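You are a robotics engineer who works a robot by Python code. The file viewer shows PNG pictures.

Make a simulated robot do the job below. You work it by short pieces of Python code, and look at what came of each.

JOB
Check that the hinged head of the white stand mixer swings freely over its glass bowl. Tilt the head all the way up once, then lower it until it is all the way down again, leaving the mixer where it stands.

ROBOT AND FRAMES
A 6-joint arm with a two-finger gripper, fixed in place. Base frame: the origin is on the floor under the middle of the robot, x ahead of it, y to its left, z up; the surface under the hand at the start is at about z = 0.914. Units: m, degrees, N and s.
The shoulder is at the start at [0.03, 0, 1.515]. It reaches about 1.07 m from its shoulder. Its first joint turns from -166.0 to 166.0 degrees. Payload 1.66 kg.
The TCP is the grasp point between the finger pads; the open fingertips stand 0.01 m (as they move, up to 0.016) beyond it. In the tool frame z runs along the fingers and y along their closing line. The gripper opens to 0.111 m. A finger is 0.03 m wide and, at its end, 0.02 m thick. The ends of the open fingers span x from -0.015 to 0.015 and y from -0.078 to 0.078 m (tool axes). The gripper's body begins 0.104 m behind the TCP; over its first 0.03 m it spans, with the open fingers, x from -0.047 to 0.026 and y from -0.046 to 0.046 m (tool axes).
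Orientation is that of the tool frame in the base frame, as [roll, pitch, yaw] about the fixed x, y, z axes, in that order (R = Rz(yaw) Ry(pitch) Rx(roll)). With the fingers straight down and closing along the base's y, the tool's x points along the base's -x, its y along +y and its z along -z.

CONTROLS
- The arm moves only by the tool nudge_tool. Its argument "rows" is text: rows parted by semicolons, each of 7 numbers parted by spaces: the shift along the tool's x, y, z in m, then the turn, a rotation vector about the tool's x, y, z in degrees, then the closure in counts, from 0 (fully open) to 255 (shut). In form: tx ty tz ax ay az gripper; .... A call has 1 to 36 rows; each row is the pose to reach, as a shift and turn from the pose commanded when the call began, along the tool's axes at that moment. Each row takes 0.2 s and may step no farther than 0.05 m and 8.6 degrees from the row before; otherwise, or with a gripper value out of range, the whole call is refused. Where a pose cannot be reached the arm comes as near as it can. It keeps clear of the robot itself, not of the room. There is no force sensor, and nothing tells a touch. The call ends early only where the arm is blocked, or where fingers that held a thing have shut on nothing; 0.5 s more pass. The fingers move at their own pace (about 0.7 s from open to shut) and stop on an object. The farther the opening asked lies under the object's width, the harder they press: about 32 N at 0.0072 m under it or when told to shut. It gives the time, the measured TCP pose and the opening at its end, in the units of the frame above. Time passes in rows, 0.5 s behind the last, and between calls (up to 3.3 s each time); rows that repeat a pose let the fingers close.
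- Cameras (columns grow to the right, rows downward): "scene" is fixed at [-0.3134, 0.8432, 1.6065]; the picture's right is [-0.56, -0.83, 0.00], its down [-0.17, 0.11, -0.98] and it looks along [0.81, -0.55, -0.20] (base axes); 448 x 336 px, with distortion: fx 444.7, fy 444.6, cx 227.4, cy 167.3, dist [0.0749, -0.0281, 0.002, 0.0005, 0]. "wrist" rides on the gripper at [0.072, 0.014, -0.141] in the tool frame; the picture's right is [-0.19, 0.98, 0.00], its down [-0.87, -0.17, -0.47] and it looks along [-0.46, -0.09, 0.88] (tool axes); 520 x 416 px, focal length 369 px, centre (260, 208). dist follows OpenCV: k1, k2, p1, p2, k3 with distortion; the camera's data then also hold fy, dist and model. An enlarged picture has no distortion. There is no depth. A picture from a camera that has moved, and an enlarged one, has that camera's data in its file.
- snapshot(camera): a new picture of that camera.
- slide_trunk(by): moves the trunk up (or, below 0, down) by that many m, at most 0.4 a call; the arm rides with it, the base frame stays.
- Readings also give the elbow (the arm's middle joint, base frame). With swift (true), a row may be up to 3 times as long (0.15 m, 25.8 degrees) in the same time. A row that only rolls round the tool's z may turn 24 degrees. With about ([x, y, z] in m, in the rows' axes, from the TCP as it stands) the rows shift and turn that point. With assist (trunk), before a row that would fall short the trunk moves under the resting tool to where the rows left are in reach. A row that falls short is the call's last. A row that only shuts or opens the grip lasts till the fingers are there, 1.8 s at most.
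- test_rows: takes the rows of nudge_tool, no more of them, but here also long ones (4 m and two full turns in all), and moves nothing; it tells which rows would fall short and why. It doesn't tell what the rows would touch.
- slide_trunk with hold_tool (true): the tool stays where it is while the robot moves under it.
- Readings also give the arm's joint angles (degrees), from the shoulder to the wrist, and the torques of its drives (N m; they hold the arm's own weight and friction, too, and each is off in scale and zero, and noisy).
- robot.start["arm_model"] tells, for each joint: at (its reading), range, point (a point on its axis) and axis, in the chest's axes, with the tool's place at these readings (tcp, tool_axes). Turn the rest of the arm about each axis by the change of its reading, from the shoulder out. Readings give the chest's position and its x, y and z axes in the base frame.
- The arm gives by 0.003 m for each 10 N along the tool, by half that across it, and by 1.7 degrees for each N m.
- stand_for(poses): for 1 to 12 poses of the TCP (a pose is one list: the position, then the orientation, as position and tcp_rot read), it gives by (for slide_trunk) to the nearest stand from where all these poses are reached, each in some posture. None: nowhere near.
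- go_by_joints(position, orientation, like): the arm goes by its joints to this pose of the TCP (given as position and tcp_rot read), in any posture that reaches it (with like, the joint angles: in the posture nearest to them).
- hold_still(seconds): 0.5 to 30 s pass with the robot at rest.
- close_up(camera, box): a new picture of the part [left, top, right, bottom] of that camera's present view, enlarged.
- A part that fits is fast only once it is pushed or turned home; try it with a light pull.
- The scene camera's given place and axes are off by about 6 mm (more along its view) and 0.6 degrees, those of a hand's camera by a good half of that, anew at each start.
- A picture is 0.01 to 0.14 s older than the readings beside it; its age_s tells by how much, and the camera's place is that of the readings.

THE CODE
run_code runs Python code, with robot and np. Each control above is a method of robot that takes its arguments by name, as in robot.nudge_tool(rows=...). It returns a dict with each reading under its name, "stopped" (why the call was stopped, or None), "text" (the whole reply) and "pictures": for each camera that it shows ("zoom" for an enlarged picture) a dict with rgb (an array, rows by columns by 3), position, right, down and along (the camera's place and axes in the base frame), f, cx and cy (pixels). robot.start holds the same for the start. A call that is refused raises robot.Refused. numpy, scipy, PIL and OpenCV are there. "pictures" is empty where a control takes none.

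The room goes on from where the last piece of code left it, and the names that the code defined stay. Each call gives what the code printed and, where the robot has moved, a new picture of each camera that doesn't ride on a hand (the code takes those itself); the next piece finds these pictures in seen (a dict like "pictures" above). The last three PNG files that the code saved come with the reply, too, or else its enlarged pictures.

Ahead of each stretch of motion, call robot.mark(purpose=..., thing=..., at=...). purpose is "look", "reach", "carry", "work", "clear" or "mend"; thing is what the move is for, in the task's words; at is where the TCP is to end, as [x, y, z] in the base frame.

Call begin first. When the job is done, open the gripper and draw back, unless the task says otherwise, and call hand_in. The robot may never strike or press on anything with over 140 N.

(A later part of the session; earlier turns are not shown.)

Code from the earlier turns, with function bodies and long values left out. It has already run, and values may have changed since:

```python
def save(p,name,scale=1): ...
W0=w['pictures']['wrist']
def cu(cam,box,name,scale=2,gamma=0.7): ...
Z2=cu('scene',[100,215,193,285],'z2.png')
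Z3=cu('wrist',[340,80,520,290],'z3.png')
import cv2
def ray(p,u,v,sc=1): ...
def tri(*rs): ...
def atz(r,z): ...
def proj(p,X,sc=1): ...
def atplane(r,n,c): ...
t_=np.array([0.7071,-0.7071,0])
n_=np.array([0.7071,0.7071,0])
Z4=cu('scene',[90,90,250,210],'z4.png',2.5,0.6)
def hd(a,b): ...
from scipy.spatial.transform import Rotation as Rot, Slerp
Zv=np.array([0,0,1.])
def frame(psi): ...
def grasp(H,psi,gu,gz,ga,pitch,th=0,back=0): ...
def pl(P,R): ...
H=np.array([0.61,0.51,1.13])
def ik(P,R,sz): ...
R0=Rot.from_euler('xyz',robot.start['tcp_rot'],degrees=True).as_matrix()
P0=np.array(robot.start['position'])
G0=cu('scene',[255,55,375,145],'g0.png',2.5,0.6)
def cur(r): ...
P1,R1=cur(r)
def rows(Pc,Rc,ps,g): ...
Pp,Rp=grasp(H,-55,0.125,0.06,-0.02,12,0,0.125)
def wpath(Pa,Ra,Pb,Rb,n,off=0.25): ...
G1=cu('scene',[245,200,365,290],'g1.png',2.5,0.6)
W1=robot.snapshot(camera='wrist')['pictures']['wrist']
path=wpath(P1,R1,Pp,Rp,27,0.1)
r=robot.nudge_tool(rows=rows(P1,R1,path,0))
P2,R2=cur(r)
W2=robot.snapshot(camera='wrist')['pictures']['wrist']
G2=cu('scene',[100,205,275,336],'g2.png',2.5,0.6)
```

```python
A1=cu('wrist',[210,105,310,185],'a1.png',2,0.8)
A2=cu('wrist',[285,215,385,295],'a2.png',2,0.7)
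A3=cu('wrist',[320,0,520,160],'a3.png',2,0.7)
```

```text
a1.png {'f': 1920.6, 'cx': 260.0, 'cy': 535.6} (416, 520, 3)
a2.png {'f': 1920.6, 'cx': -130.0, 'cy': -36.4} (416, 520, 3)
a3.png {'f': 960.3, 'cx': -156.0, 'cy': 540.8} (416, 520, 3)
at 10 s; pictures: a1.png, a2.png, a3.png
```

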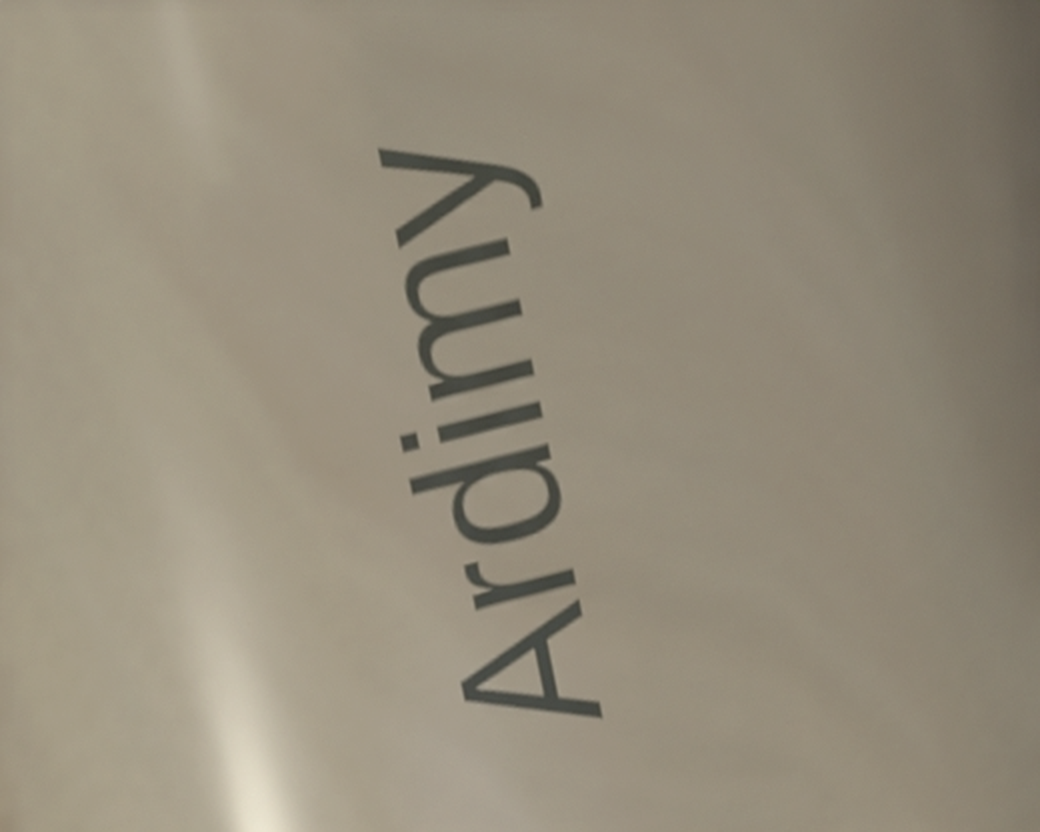

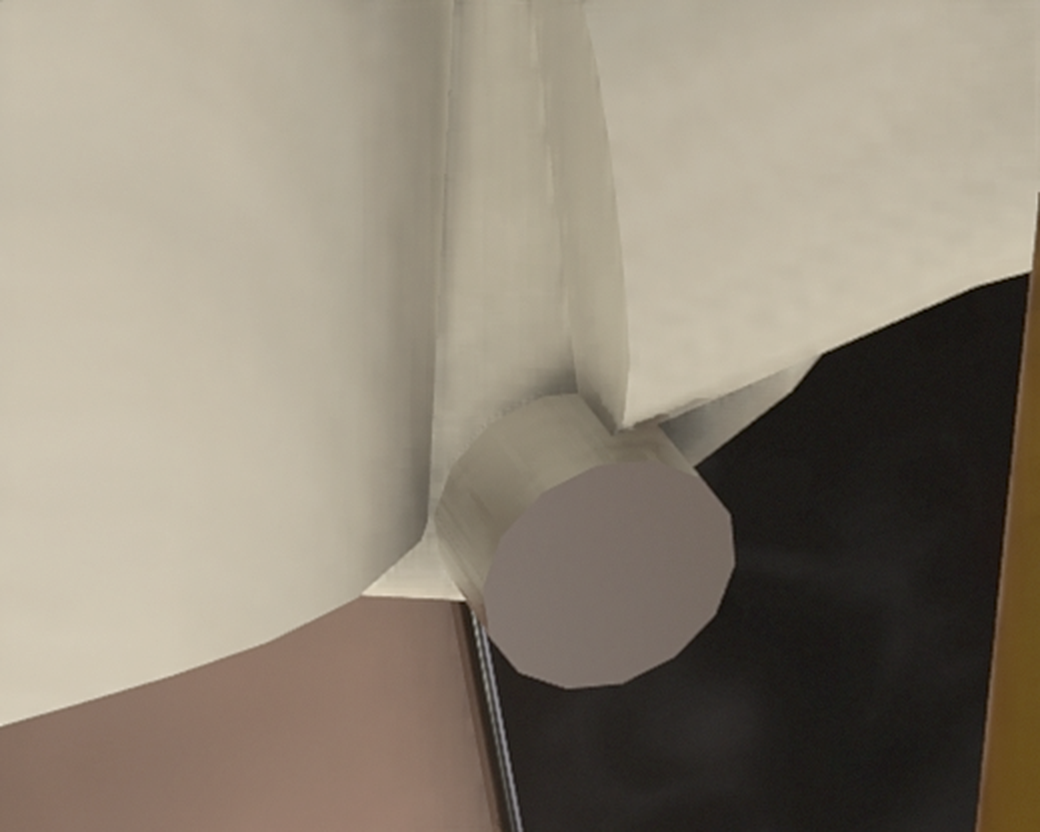

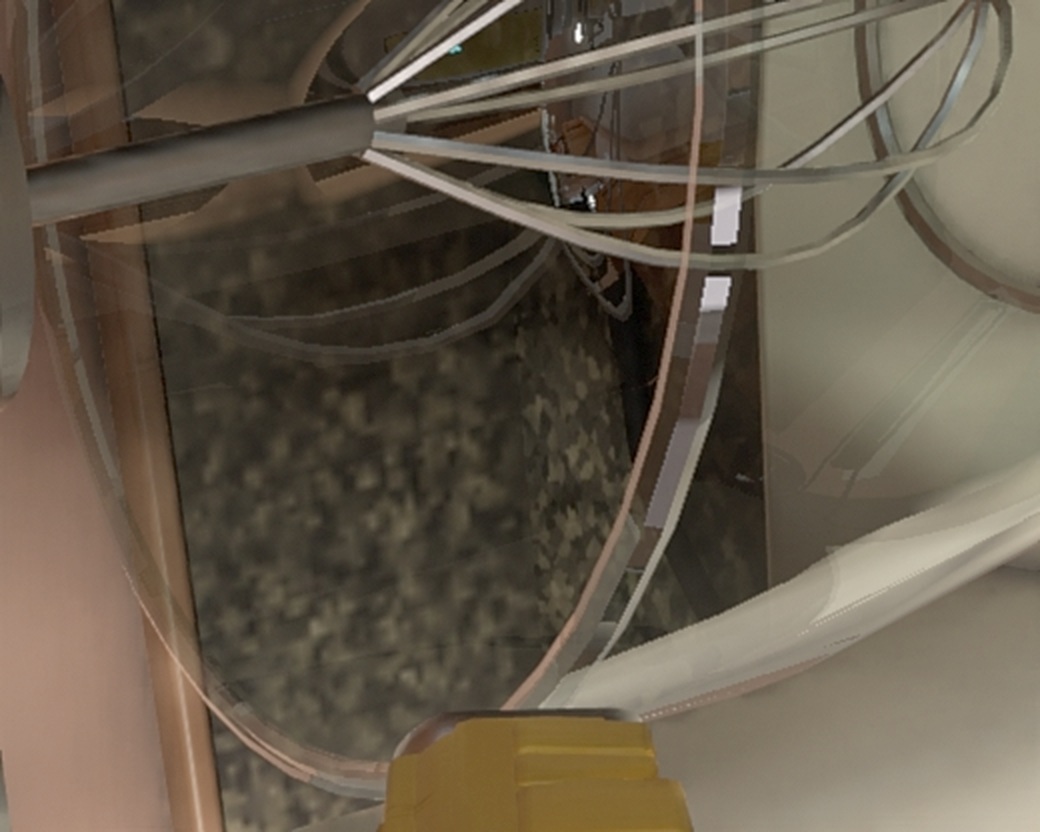

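```python
B1=cu('scene',[100,270,175,326],'b1.png',2.5,0.7)
B2=cu('scene',[125,218,200,274],'b2.png',2.5,0.7)
B3=cu('scene',[180,205,280,280],'b3.png',2.5,0.6)
```

```text
b1.png {'f': 2677.5, 'cx': 759.9, 'cy': -611.6} (333, 448, 3)
b2.png {'f': 2658.0, 'cx': 609.9, 'cy': -301.5} (333, 448, 3)
b3.png {'f': 1989.9, 'cx': 212.3, 'cy': -168.5} (333, 448, 3)
at 10 s; pictures: b1.png, b2.png, b3.png
```

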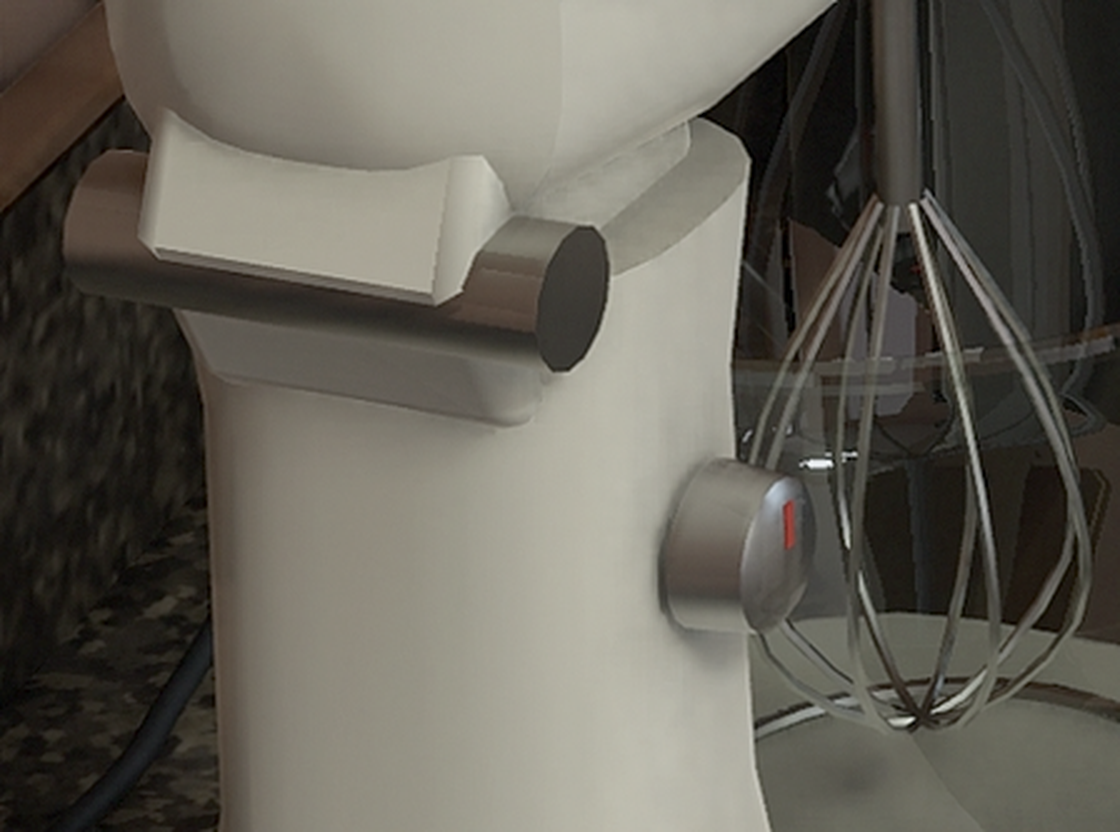

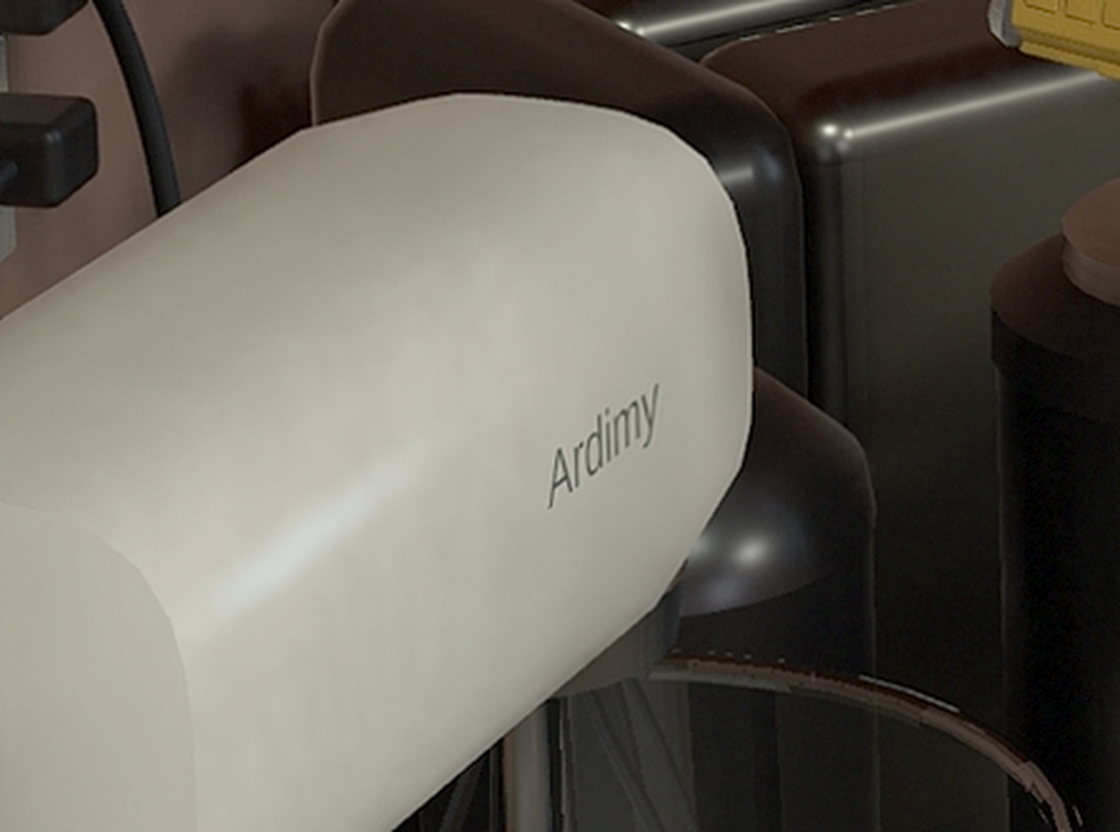

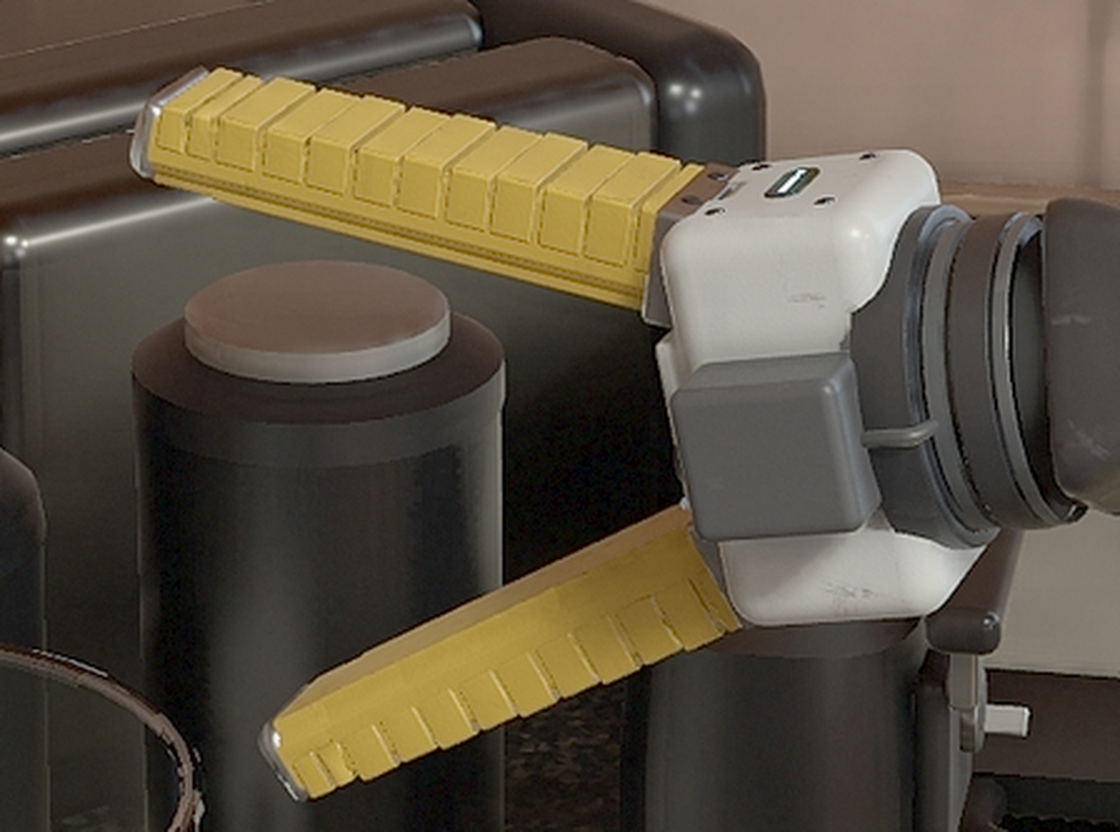

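```python
from scipy.optimize import least_squares
def corr_s(p,c):
    Q=Rot.from_rotvec(c[3:]).as_matrix();q=dict(p);q['position']=np.array(p['position'])+c[:3]
    for k in('right','down','along'):q[k]=Q@np.array(p[k])
    return q
def corr_w(p,c,R):
    return corr_s(p,np.r_[R@c[:3],R@c[3:]])
obs={'Af':[('s',B2,548.5,507,2.5),(R2,A1,602,712,2),(R0,Z3,938,477,2)],
'At':[('s',B2,559,450,2.5),(R2,A1,463,692,2),(R0,Z3,940,499,2)],
'y':[('s',B2,658,384,2.5),(R2,A1,380,157,2)],
'd':[('s',B2,601,417,2.5),(R2,A1,411,487,2)],
'cap':[('s',B1,573,298,2.5),(R2,A2,610,575,2)],
'shaft':[('s',B1,900,198,2.5),(R2,A3,364,124,2)],
'red':[('s',B1,789,524,2.5),(R0,Z3,935,215,2)],
'corner':[(R0,W0,431,207,2),(R1,W1,381,322,2)],
'can':[('s',B3,317,306,2.5),(R0,W0,650,590,2)],
'btn1':[('s',G1,429,658,2.5),(R0,W0,372,433,2),(R1,W1,388,722,2)],
'btn2':[('s',G1,637,675,2.5),(R0,W0,306,396,2)]}
names=list(obs)
scr=[(G0,P0,R0,1,[(317,131),(406,129),(314,235),(403,234)]),(G1,P1,R1,1,[(385,6),(468,33),(383,97),(466,128)]),(B3,P2,R2,-1,[(824,201),(868,156),(714,211),(759,165)])]
def cam(o,cs,cw): return corr_s(o[1],cs) if isinstance(o[0],str) else corr_w(o[1],cw,o[0])
def res(x):
    cs,cw,sp=x[:6],x[6:12],x[12:16];ps,hl=x[16],x[17];X=dict(zip(names,x[18:].reshape(-1,3)));o_=[]
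    for k in names:
        for o in obs[k]:
            p=cam(o,cs,cw);sig=0.0006 if isinstance(o[0],str) else 0.0025
            o_+=list((proj(p,X[k],o[4])[0]-o[2:4])/o[4]/p['f']/sig)
    for G,P,R,sg,uv in scr:
        pts=np.array([[-sp[0],sg*sp[1],sp[2]],[sp[0],sg*sp[1],sp[2]],[-sp[0],sg*sp[1],sp[3]],[sp[0],sg*sp[1],sp[3]]])@R.T+P
        o_+=list(((proj(corr_s(G,cs),pts,2.5)-uv)/2.5/G['f']/0.001).ravel())
    u,a=frame(ps)
    o_+=list((proj(corr_s(B1,cs),X['cap']+2*hl*a,2.5)[0]-(99,221))/3)
    o_+=[((X['shaft']-X['cap'])@a-hl)/0.001,((X['d']-X['At'])@a)/0.0007,(X['corner'][2]-0.914)/0.003]
    o_+=list(cs[:3]/0.006)+list(cs[3:]/0.008)+list(cw[:3]/0.003)+list(cw[3:]/0.005)
    return np.array(o_)
x0=np.r_[np.zeros(12),0.013,0.045,-0.14,-0.115,-55,0.04,np.concatenate([tri(*[ray(*o[1:]) for o in obs[k]])[0] for k in names])]
sol=least_squares(res,x0,x_scale='jac');x=sol.x;sd=np.sqrt(np.diag(np.linalg.inv(sol.jac.T@sol.jac)))
np.set_printoptions(suppress=True,precision=4,linewidth=150)
print(sol.cost,len(sol.fun),np.abs(sol.fun).max());cs,cw=x[:6],x[6:12]
print(cs,cw,x[12:18],sd[16:18]);X=dict(zip(names,x[18:].reshape(-1,3)))
PSI=x[16];u_,a_=frame(PSI);H=X['cap']+x[17]*a_;print('H',H)
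M=np.stack([u_,a_,Zv])
for i,k in enumerate(names):print(k,X[k],sd[18+3*i:21+3*i],M@(X[k]-H))
```

```text
675.9069066729925 91 19.38791523904392
[-0.0004 -0.0149 -0.0023  0.0105 -0.0156  0.0154] [ 0.0086 -0.0137  0.0162 -0.0554 -0.0224  0.021 ] [  0.0153   0.0471  -0.144   -0.1202 -52.9566   0.0411] [0.5237 0.0005]
H [0.6106 0.5171 1.1462]
Af [0.6382 0.405  1.194 ] [0.001  0.0009 0.0009] [ 0.1061 -0.0455  0.0477]
At [0.6407 0.4013 1.2024] [0.0009 0.0009 0.0009] [ 0.1105 -0.0457  0.0562]
y [0.6618 0.3731 1.2003] [0.0011 0.001  0.001 ] [ 0.1458 -0.0458  0.0541]
d [0.6495 0.3896 1.2027] [0.001  0.001  0.0009] [ 0.1251 -0.0458  0.0565]
cap [0.5778 0.4923 1.1462] [0.001  0.0009 0.001 ] [-0.     -0.0411  0.    ]
shaft [0.7158 0.3766 1.0723] [0.0012 0.0011 0.0013] [ 0.1755 -0.0006 -0.0739]
red [0.5854 0.4567 1.0951] [0.0017 0.0011 0.0013] [ 0.033  -0.0565 -0.0512]
corner [0.4883 0.0474 0.9138] [0.0017 0.0015 0.0029] [ 0.3013 -0.3806 -0.2324]
can [0.7947 0.1781 1.149 ] [0.0029 0.0018 0.0021] [ 0.3815 -0.0572  0.0027]
btn1 [ 0.6462 -0.0069  1.0375] [0.0028 0.0019 0.0025] [ 0.4397 -0.2873 -0.1088]
btn2 [ 0.6084 -0.0766  1.0232] [0.0028 0.0025 0.0027] [ 0.4726 -0.3594 -0.123 ]
at 10 s; pictures: none, as the robot has not moved
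```

```python
obs['btn1'][2]=(R1,W1,294,680,2)
obs['btn1']=obs['btn1'][:2]
obs['btn0']=[(R0,W0,434,467,2),(R1,W1,388,722,2)]
names=list(obs)
x0=np.r_[np.zeros(12),0.013,0.045,-0.14,-0.115,-55,0.04,np.concatenate([tri(*[ray(*o[1:]) for o in obs[k]])[0] for k in names])]
sol=least_squares(res,x0,x_scale='jac');x=sol.x;sd=np.sqrt(np.diag(np.linalg.inv(sol.jac.T@sol.jac)))
print(sol.cost,len(sol.fun),sol.fun.round(1));cs,cw=x[:6],x[6:12]
print(cs,cw,x[12:18],sd[16:18]);X=dict(zip(names,x[18:].reshape(-1,3)))
PSI=x[16];u_,a_=frame(PSI);H=X['cap']+x[17]*a_;print('H',H)
M=np.stack([u_,a_,Zv])
for i,k in enumerate(names):print(k,X[k],sd[18+3*i:21+3*i],M@(X[k]-H))
```

```text
4.637771114438156 93 [-0.1  0.2 -0.3  0.1 -0.4  0.   0.1 -0.2  0.1 -0.1  0.  -0.5  0.   0.  -0.  -0.  -0.2 -0.3  0.3 -0.  -0.1  0.5  0.   0.1 -0.1  0.2 -0.2 -0.1  0.
  0.   0.1  0.1  1.   0.5 -0.6 -0.3  0.2  0.2  0.4  0.4  0.   0.   0.1  0.  -0.  -0.  -0.  -0.   1.   0.2 -0.6 -0.1 -0.1  0.  -0.1 -0.   0.1 -0.2
 -0.   0.2 -0.  -0.1  0.1  0.1 -0.   0.1 -0.  -0.1 -0.1 -0.2  0.  -0.1 -0.2  0.   0.2  0.3  0.1 -0.4 -0.2 -0.2  0.   0.4  0.4  0.5  0.4 -0.5  0.
  0.4  0.2  0.4 -1.2 -0.8 -0.7]
[ 0.0026  0.0027  0.0031  0.0029 -0.004   0.    ] [ 0.0013  0.0005  0.0012 -0.0061 -0.0041 -0.0035] [  0.0153   0.0445  -0.1452  -0.1212 -53.2341   0.0413] [0.5116 0.0005]
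H [0.6034 0.5166 1.1426]
Af [0.6289 0.4051 1.1914] [0.001  0.0009 0.0009] [ 0.1046 -0.0464  0.0488]
At [0.6311 0.4017 1.2001] [0.0009 0.0009 0.0009] [ 0.1087 -0.0466  0.0575]
y [0.6524 0.373  1.1982] [0.0011 0.001  0.001 ] [ 0.1444 -0.0468  0.0557]
d [0.6397 0.39   1.2005] [0.001  0.001  0.0009] [ 0.1232 -0.0468  0.0579]
cap [0.5704 0.4919 1.1426] [0.001 0.001 0.001] [ 0.     -0.0413  0.    ]
shaft [0.7103 0.3733 1.07  ] [0.0013 0.0011 0.0013] [ 0.1788 -0.0002 -0.0725]
red [0.5796 0.4545 1.0903] [0.0017 0.0011 0.0014] [ 0.0355 -0.0563 -0.0523]
corner [0.4943 0.0376 0.914 ] [0.0018 0.0017 0.0029] [ 0.3184 -0.3742 -0.2285]
can [0.7881 0.1745 1.1468] [0.0029 0.0018 0.0022] [ 0.3846 -0.0569  0.0042]
btn1 [ 0.6705 -0.0564  1.0067] [0.0033 0.0028 0.0033] [ 0.4991 -0.2893 -0.1358]
btn2 [ 0.6209 -0.1054  1.0064] [0.0031 0.0029 0.0033] [ 0.5088 -0.3584 -0.1361]
btn0 [ 0.719  -0.006   1.0074] [0.0049 0.0025 0.0048] [ 0.4879 -0.2203 -0.1352]
at 10 s; pictures: none, as the robot has not moved
```

```python
W2c=corr_w(W2,cw,R2);B2c=corr_s(B2,cs);Z3c=corr_w(Z3,cw,R0);Z2c=corr_s(Z2,cs)
sil=[(W2c,371,197,2),(W2c,408,330,2),(W2c,445,463,2),(W2c,626,170,2),(W2c,648,340,2),(B2c,0,319,2.5),(B2c,300,131,2.5),(B2c,392,830,2.5),(B2c,650,612,2.5),(Z3c,1038,325,2),(Z3c,835,478,2),(Z3c,1038,737,2)]
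L=[]
for p,u,v,s in sil:
    o,d=ray(p,u,v,s);o=M@(o-H);d=M@d
    nn=np.array([-d[2],d[1]]);nn/=np.linalg.norm(nn)
    c=nn@o[1:]
    if c-nn@[0,0.052]<0: nn,c=-nn,-c
    tt=((np.array([0,0.052])+0.048*nn-o[1:])@d[1:])/(d[1:]@d[1:])
    L.append((nn,c));print(nn,round(c-nn@[0,0.052],4),'u',round(o[0]+tt*d[0],3))
def rs(q):
    zc,h,n=q;m=n/(n-1)
    return [(abs(nn[0]*0.0464)**m+abs(nn[1]*h)**m)**(1/m)+nn[1]*zc-c for nn,c in L[:-1]]
f=least_squares(rs,[0.052,0.045,3]);print(f.x,f.fun)
def onm(p,u,v,s,a=0): return M@(atplane(ray(p,u,v,s),a_,H@a_+a)-H)
for nm,uv in dict(nosetop=(361,95),nosebot=(588,45),nosetip=(470,36),hubrear=(628,158),hubrearbot=(652,140),colfront=(650,345),reartop=(495,572)).items(): print(nm,onm(W2c,*uv,2),onm(W2c,*uv,2,-0.02))
Z4c=corr_s(Z4,cs)
print('cab side/wall bottom', [atz(ray(W2c,*uv,2),1.372) for uv in [(98,70),(212,380)]])
for uv in [(457,723),(727,525),(60,706)]:
    Xc=atz(ray(Z4c,*uv,2.5),1.372);print(Xc,M@(Xc-H),Xc@n_,Xc@t_)
print('stove edge',[atz(ray(Z3c,*uv,2),0.914)@t_ for uv in[(815,0),(1040,195)]])
C1=cu('wrist',[0,0,260,208],'c1.png',2,0.5);C2=cu('wrist',[0,190,260,398],'c2.png',2,0.5)
```

```text
[-0.0119  0.9999] 0.0385 u 0.16
[-0.0117  0.9999] 0.0384 u 0.108
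[-0.0115  0.9999] 0.0384 u 0.045
[-0.3129 -0.9498] 0.0559 u 0.151
[-0.314  -0.9494] 0.0562 u 0.084
[0.5585 0.8295] 0.0454 u 0.058
[0.5585 0.8295] 0.0453 u 0.154
[-0.6776 -0.7354] 0.0575 u 0.062
[-0.6776 -0.7354] 0.0575 u 0.154
[-0.7728 -0.6346] 0.0567 u 0.047
[-0.773  -0.6344] 0.0569 u 0.126
[0.6511 0.759 ] 0.0475 u 0.138
[0.0446 0.0457 3.1022] [-0.0001 -0.      0.      0.0002 -0.0001  0.      0.0001 -0.     -0.      0.     -0.0002]
nosetop [ 0.1938 -0.      0.0844] [ 0.1941 -0.02    0.0846]
nosebot [0.1938 0.     0.0014] [ 0.1941 -0.02    0.0074]
nosetip [ 0.2045 -0.0001  0.0427] [ 0.2041 -0.02    0.0459]
hubrear [ 0.1523 -0.     -0.0083] [ 0.1556 -0.0201 -0.0016]
hubrearbot [ 0.1568 -0.     -0.0186] [ 0.1597 -0.02   -0.0112]
colfront [ 0.0742  0.     -0.0079] [ 0.0828 -0.02   -0.0012]
reartop [-0.0184 -0.      0.0814] [-0.0033 -0.02    0.0818]
cab side/wall bottom [array([0.9387, 0.4754, 1.372 ]), array([0.7994, 0.6143, 1.372 ])]
[0.5127 0.4696 1.372 ] [-0.0166 -0.1009  0.2294] 0.69458433 0.030476009999999994
[0.7292 0.252  1.372 ] [ 0.2873 -0.0577  0.2294] 0.6938065199999999 0.33742811999999994
[0.6013 0.5606 1.372 ] [-0.0365  0.0246  0.2294] 0.8215794899999999 0.028778969999999945
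stove edge [np.float64(0.03210233999999996), np.float64(0.03217304999999999)]
c1.png {'f': 738.7, 'cx': 520.0, 'cy': 416.0} (416, 520, 3)
c2.png {'f': 738.7, 'cx': 520.0, 'cy': 36.0} (416, 520, 3)
at 10 s; pictures: c1.png, c2.png
```

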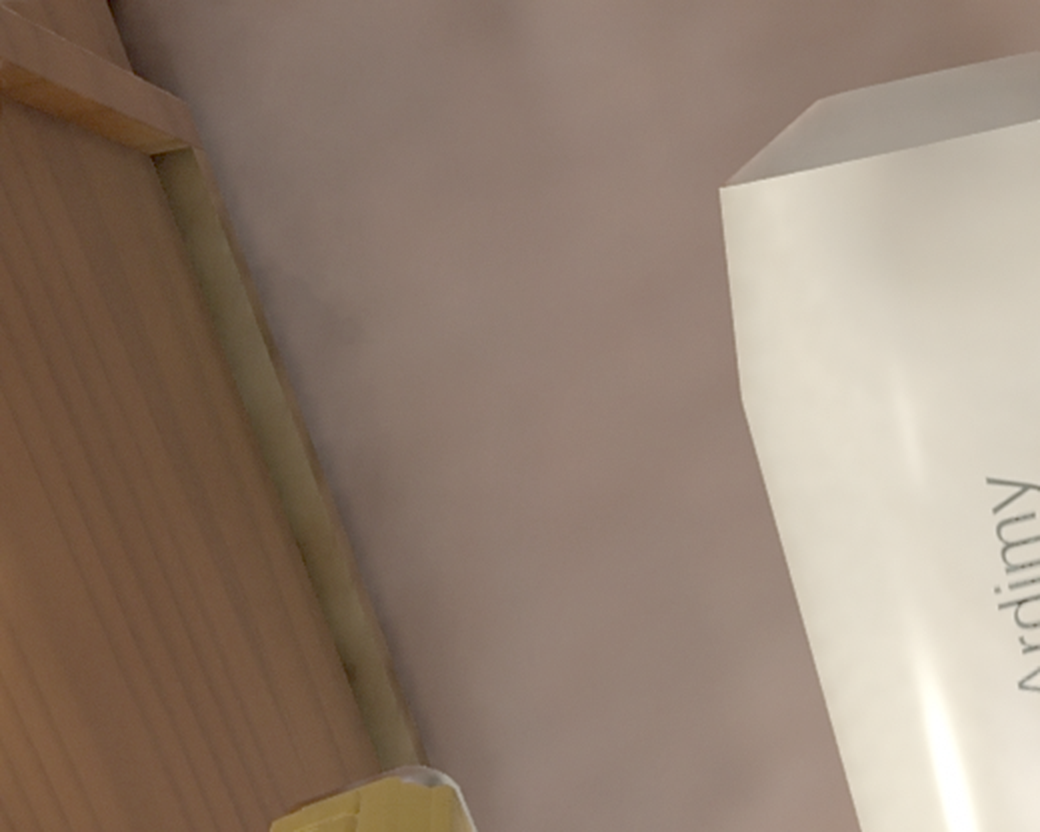

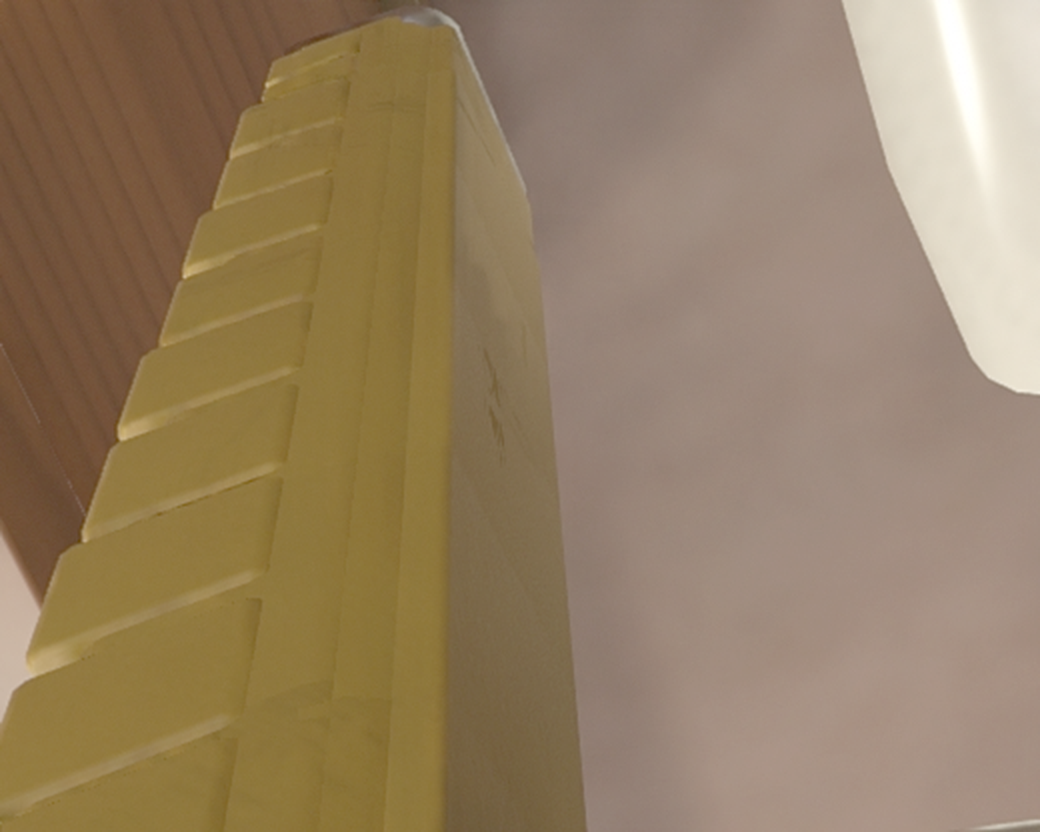

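```python
def intool(u,v,xx):
    o,d=ray(W2c,u,v,2);o=R2.T@(o-P2);d=R2.T@d;return (o+d*(xx-o[0])/d[0])
for uv in [(227,396),(226,440),(225,600),(222,828)]: print('L near',intool(*uv,0.015))
for uv in [(264,478),(270,520),(280,660),(294,815)]: print('L far',intool(*uv,-0.015))
for uv in [(791,294),(782,340),(765,500),(743,758)]: print('R',intool(*uv,0.015),intool(*uv,-0.015))
ang=np.linspace(0,2*np.pi,1440);ne=3.1
sec=np.stack([0.0464*np.sign(np.cos(ang))*abs(np.cos(ang))**(2/ne),0.0457*np.sign(np.sin(ang))*abs(np.sin(ang))**(2/ne)],1)
```

```text
L near [ 0.015  -0.0588 -0.0008]
L near [ 0.015  -0.0515 -0.0215]
L near [ 0.015  -0.0349 -0.0675]
L near [ 0.015  -0.0237 -0.0989]
L far [-0.015  -0.0667  0.0155]
L far [-0.015  -0.0592 -0.0039]
L far [-0.015  -0.0439 -0.0479]
L far [-0.015  -0.0334 -0.077 ]
R [0.015  0.0581 0.0005] [-0.015   0.0816  0.0742]
R [ 0.015   0.05   -0.0196] [-0.015   0.0693  0.0435]
R [ 0.015   0.034  -0.0641] [-0.015   0.0448 -0.0244]
R [ 0.015   0.022  -0.0985] [-0.015   0.0265 -0.077 ]
at 10 s; pictures: none, as the robot has not moved
```

```python
G2c=corr_s(G2,cs);A3c=corr_w(A3,cw,R2)
rr=[ray(G2c,*uv,2.5) for uv in [(480,370),(560,392),(618,450),(590,510),(500,552),(430,568)]]+[ray(A3c,*uv,2) for uv in [(699,50),(680,300),(610,560),(300,775),(160,630),(75,380)]]
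def rf(q): return [np.hypot(*((M@(atz(r_,H[2]+q[0]*1.0)-H))[:2]-[q[1],0]))-q[2] for r_ in rr]
f=least_squares(rf,[-0.055,0.179,0.095],diff_step=0.03);print('rim z,u,r',f.x,f.fun)
Pc=np.array([0.5661,0.3260,1.2138]);Rc=Rp.copy()
GU,GZ,GA,PT=0.122,0.0442,-0.008,7
Pg,Rg=grasp(H,PSI,GU,GZ,GA,PT);print(pl(Pg,Rg))
n=12;sl=Slerp([0,1],Rot.from_matrix([Rc,Rg]));d0=Rg.T@(Pc-Pg);app=[]
for i in range(1,n+1):
    s=i/n;s=s*s*(3-2*s);k=min(1,s/0.65);k=1-(1-k)**2
    app.append((Pg+Rg@np.array([d0[0]*(1-k),d0[1]*(1-k),d0[2]*(1-s)]),sl(k).as_matrix()))
for P,R in app: print(M@(P-H),ik(P,R,1.216))
sw=[grasp(H,PSI,GU,GZ,GA,PT,th) for th in range(5,75,5)]
for P,R in sw: print(P,ik(P,R,1.216))
print(robot.test_rows(rows=rows(Pc,Rc,app+sw,0))['text'])
```

```text
rim z,u,r [-0.0573  0.1805  0.0959] [ 0.0023  0.0003  0.0002  0.0026  0.0015  0.0017 -0.0032 -0.0028 -0.0019  0.0018  0.0021 -0.0048]
[0.6700619266696803, 0.4141200988863287, 1.1867549422561738, -96.99999999999997, 0.0, -53.23411875813052]
[ 0.1299 -0.1414  0.0703] [ -29.1   19.3  152.2   26.8   13.1 -117.4]
[ 0.1286 -0.1341  0.0678] [ -29.3   21.   152.9   28.9   12.5 -119.5]
[ 0.1268 -0.1231  0.0643] [ -29.5   23.4  153.7   32.1   11.7 -122.6]
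[ 0.125  -0.1092  0.0604] [ -29.7   26.   154.2   35.8   10.9 -126.2]
[ 0.1235 -0.0934  0.0565] [ -30.    28.6  154.3   39.1   10.2 -129.5]
[ 0.1224 -0.0766  0.0532] [ -30.3   30.9  153.7   41.2    9.7 -131.6]
[ 0.122  -0.0596  0.0506] [ -30.5   32.9  152.6   41.6    9.4 -132. ]
[ 0.122  -0.0436  0.0486] [ -30.7   34.5  151.2   40.7    9.2 -131.1]
[ 0.122  -0.0294  0.0468] [ -30.9   35.9  150.    39.9    9.1 -130.2]
[ 0.122  -0.0182  0.0454] [ -31.    37.1  149.    39.2    9.1 -129.6]
[ 0.122  -0.0107  0.0445] [ -31.1   37.8  148.3   38.8    9.  -129.2]
[ 0.122  -0.008   0.0442] [ -31.1   38.1  148.1   38.7    9.  -129. ]
[0.6675 0.4176 1.1972] [ -31.9   36.6  146.7   31.2    8.2 -126.5]
[0.6644 0.4218 1.2073] [ -32.8   35.3  145.4   21.8    7.4 -122. ]
[0.6607 0.4266 1.2168] [ -33.7   34.   144.1   10.1    6.9 -115.3]
[0.6566 0.4321 1.2258] [ -34.8   32.9  143.    -3.7    6.6 -106.4]
[0.652  0.4382 1.2342] [-35.9  31.9 141.9 -18.5   6.7 -96.6]
[0.6471 0.4449 1.2418] [-37.1  31.1 140.9 -32.4   7.2 -87.6]
[0.6417 0.4521 1.2487] [-38.4  30.5 140.1 -44.4   8.  -80.5]
[0.636  0.4597 1.2548] [-39.7  29.9 139.4 -54.    9.1 -75.8]
[0.63   0.4678 1.2601] [-41.   29.6 138.8 -61.6  10.4 -73.2]
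[0.6237 0.4762 1.2644] [-42.4  29.4 138.3 -67.6  11.9 -72.2]
[0.6173 0.4848 1.2678] [-43.8  29.4 138.  -72.4  13.3 -72.4]
[0.6106 0.4937 1.2703] [-45.1  29.6 137.8 -76.2  14.8 -73.5]
[0.6039 0.5026 1.2718] [-46.5  29.9 137.8 -79.4  16.3 -75.3]
[0.5972 0.5117 1.2723] [-47.8  30.4 137.9 -82.2  17.8 -77.6]
every row is in reach
at 10 s; pictures: scene
```

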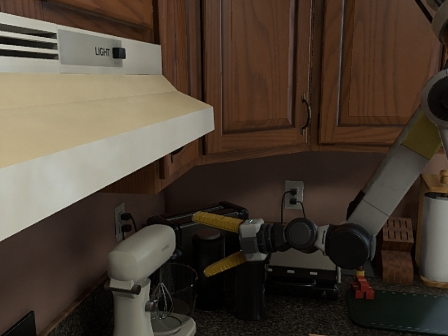

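```python
REF=cu('scene',[80,206,253,336],'ref.png',2.5,0.7)
robot.mark(purpose='reach',thing='head of the white stand mixer',at=[float(v) for v in Pg])
r=robot.nudge_tool(rows=rows(Pc,Rc,app,0));print(r['text']);Pc,Rc=Pg,Rg;r3=r
P3,R3=cur(r)
W3=robot.snapshot(camera='wrist')['pictures']['wrist'];save(W3,'w.png',2)
B1b=cu('scene',[100,270,175,326],'b1.png',2.5,0.7)
G3=cu('scene',[80,206,253,336],'g2.png',2.5,0.7)
print(proj(corr_w(W3,cw,R3),np.array([X['Af'],X['At'],X['y']]),2))
```

```text
ref.png {'f': 1153.0, 'cx': 380.3, 'cy': -99.4} (333, 448, 3)
t: 12.8
position: [0.6695, 0.4154, 1.1873]
tcp_rot: [-97.1, 0.0, -53.4]
opening: 0.111
joint angles: [-31.2, 38.1, 0.0, 147.7, 37.1, 9.0, -127.4]
joint torques: [-0.61, -18.35, 0.2, -8.55, 0.12, -1.15, 0.04]
elbow: [0.2271, 0.1182, 1.5107]
joints allow a turn about the tool's z of: [300.0, -40.0]
trunk travel left (down, up): [-0.212, 0.378]
chest position: [-0.0, -0.0, 1.2158]
chest axes: [[1.0, 0.0, 0.0], [0.0, 1.0, 0.0], [0.0, 0.0, 1.0]]
b1.png {'f': 2677.5, 'cx': 759.9, 'cy': -611.6} (333, 448, 3)
g2.png {'f': 1153.0, 'cx': 380.3, 'cy': -99.4} (333, 448, 3)
[[539.0354 594.1507]
 [485.9494 589.1859]
 [447.4486 406.7739]]
at 13 s; pictures: scene, w.png, b1.png, g2.png
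```

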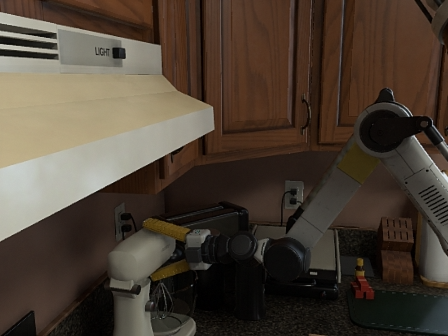

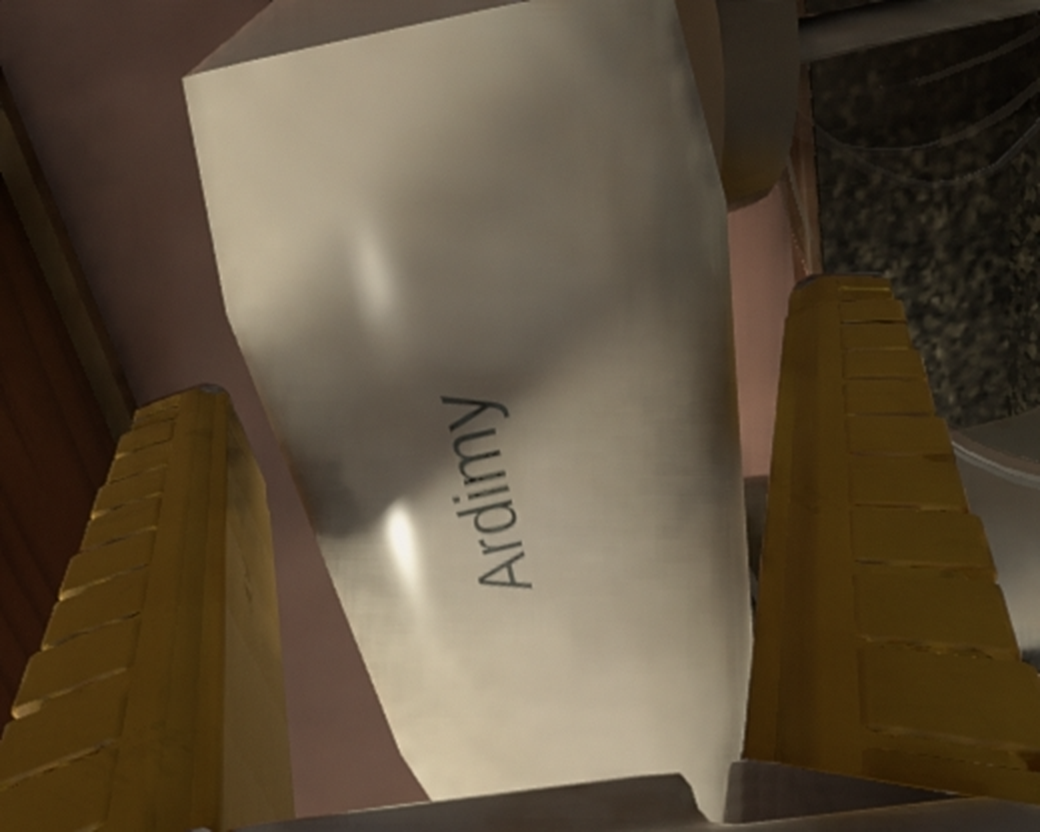

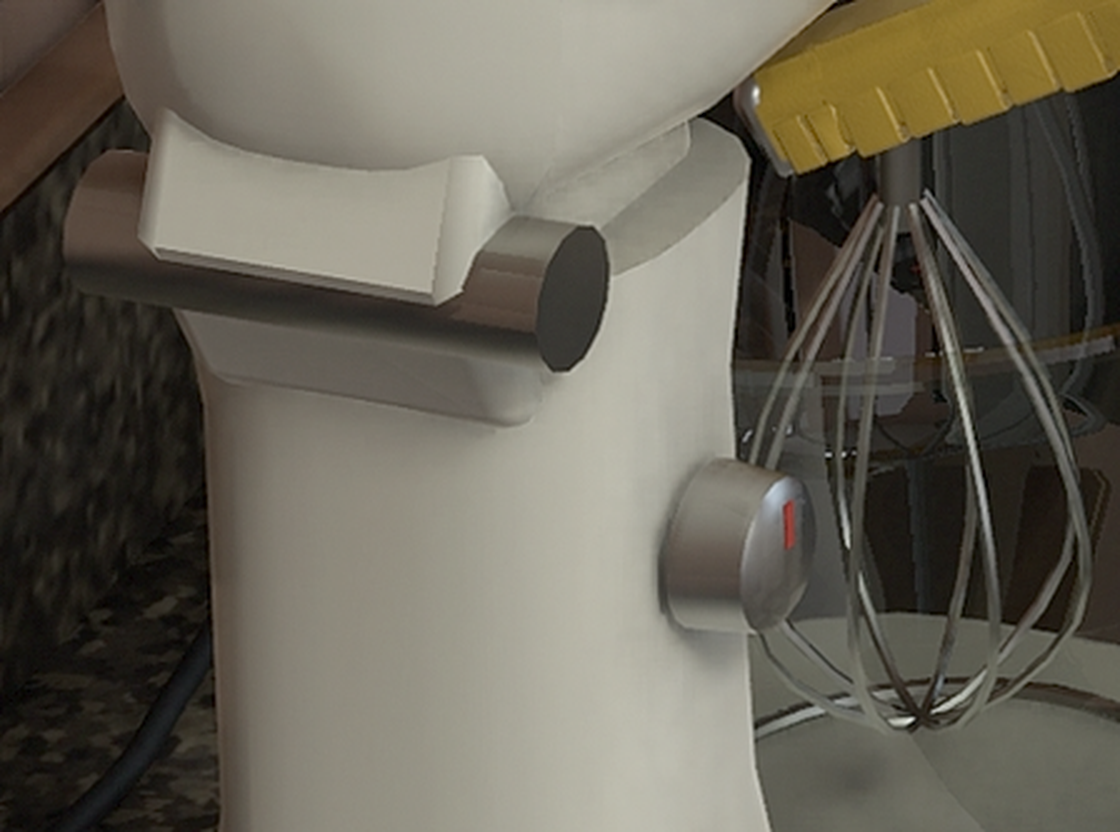

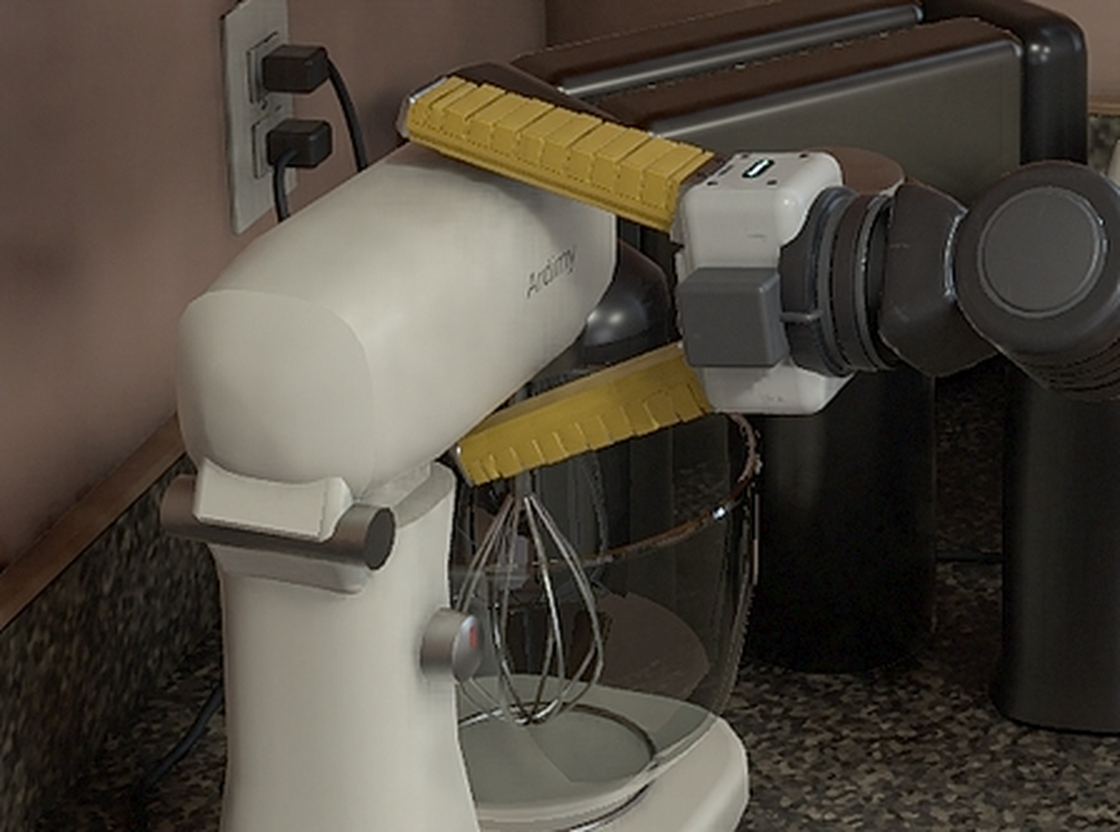

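```python
def gray(p): return cv2.GaussianBlur(cv2.cvtColor(p['rgb'],cv2.COLOR_RGB2GRAY).astype(np.float32),(0,0),0.8)
def shift(ref,new,box):
    l,t,rr_,b=[int(v/2.5) for v in box];m=cv2.matchTemplate(gray(new),gray(ref)[t:b,l:rr_],cv2.TM_CCOEFF_NORMED)
    _,mx,_,(i,j)=cv2.minMaxLoc(m)
    def sub(a,b,c): return 0.5*(a-c)/(a-2*b+c)
    di=sub(*m[j,i-1:i+2]) if 0<i<m.shape[1]-1 else 0;dj=sub(*m[j-1:j+2,i]) if 0<j<m.shape[0]-1 else 0
    k=1030/ref['f'];return round(float((i+di-l)*k),2),round(float((j+dj-t)*k),2),round(mx,2)
def look(r,pics=True):
    P,R=cur(r)
    print('t',r['t'],'open',r['opening'],'q',r['joint angles'],'tau',r['joint torques'],r['stopped'])
    print(' err tool mm',(Rc.T@(P-Pc)*1000).round(1),'deg',Rot.from_matrix(Rc.T@R).as_rotvec(degrees=True).round(2))
    b=robot.close_up(camera='scene',box=[100,270,175,326])['pictures']['zoom']
    s1,s2=shift(B1,b,(530,260,625,390)),shift(B1,b,(650,465,790,640))
    print(' cap mm',s1,'knob mm',s2)
    w=robot.snapshot(camera='wrist')['pictures']['wrist']
    if pics:
        save(w,'w.png',2);save(b,'b1.png',2.5);g=cu('scene',[60,176,273,336],'g2.png',2.5,0.7)
    else: g=None
    return dict(P=P,R=R,b=b,w=w,g=g,cap=s1,knob=s2,r=r)
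GR=40
r=robot.nudge_tool(rows=f'0 0 0 0 0 0 {GR}');print(r['text']);K0=look(r)
```

```text
t: 13.5
position: [0.6696, 0.4155, 1.1872]
tcp_rot: [-97.1, 0.0, -53.4]
opening: 0.0939
joint angles: [-31.2, 38.1, 0.0, 147.7, 37.1, 9.0, -127.4]
joint torques: [-0.07, -18.87, 0.26, -8.99, 0.19, -1.1, -0.03]
elbow: [0.2271, 0.1182, 1.5107]
joints allow a turn about the tool's z of: [300.0, -40.0]
trunk travel left (down, up): [-0.212, 0.378]
chest position: [-0.0, -0.0, 1.2158]
chest axes: [[1.0, 0.0, 0.0], [0.0, 1.0, 0.0], [0.0, 0.0, 1.0]]
t 13.5 open 0.0939 q [-31.2, 38.1, 0.0, 147.7, 37.1, 9.0, -127.4] tau [-0.07, -18.87, 0.26, -8.99, 0.19, -1.1, -0.03] None
 err tool mm [-1.4 -0.5  0.4] deg [-0.1   0.16  0.02]
 cap mm (0.0, 0.0, 1.0) knob mm (-0.02, -0.02, 1.0)
g2.png {'f': 936.4, 'cx': 350.5, 'cy': -18.0} (333, 448, 3)
at 14 s; pictures: scene, w.png, b1.png, g2.png
```

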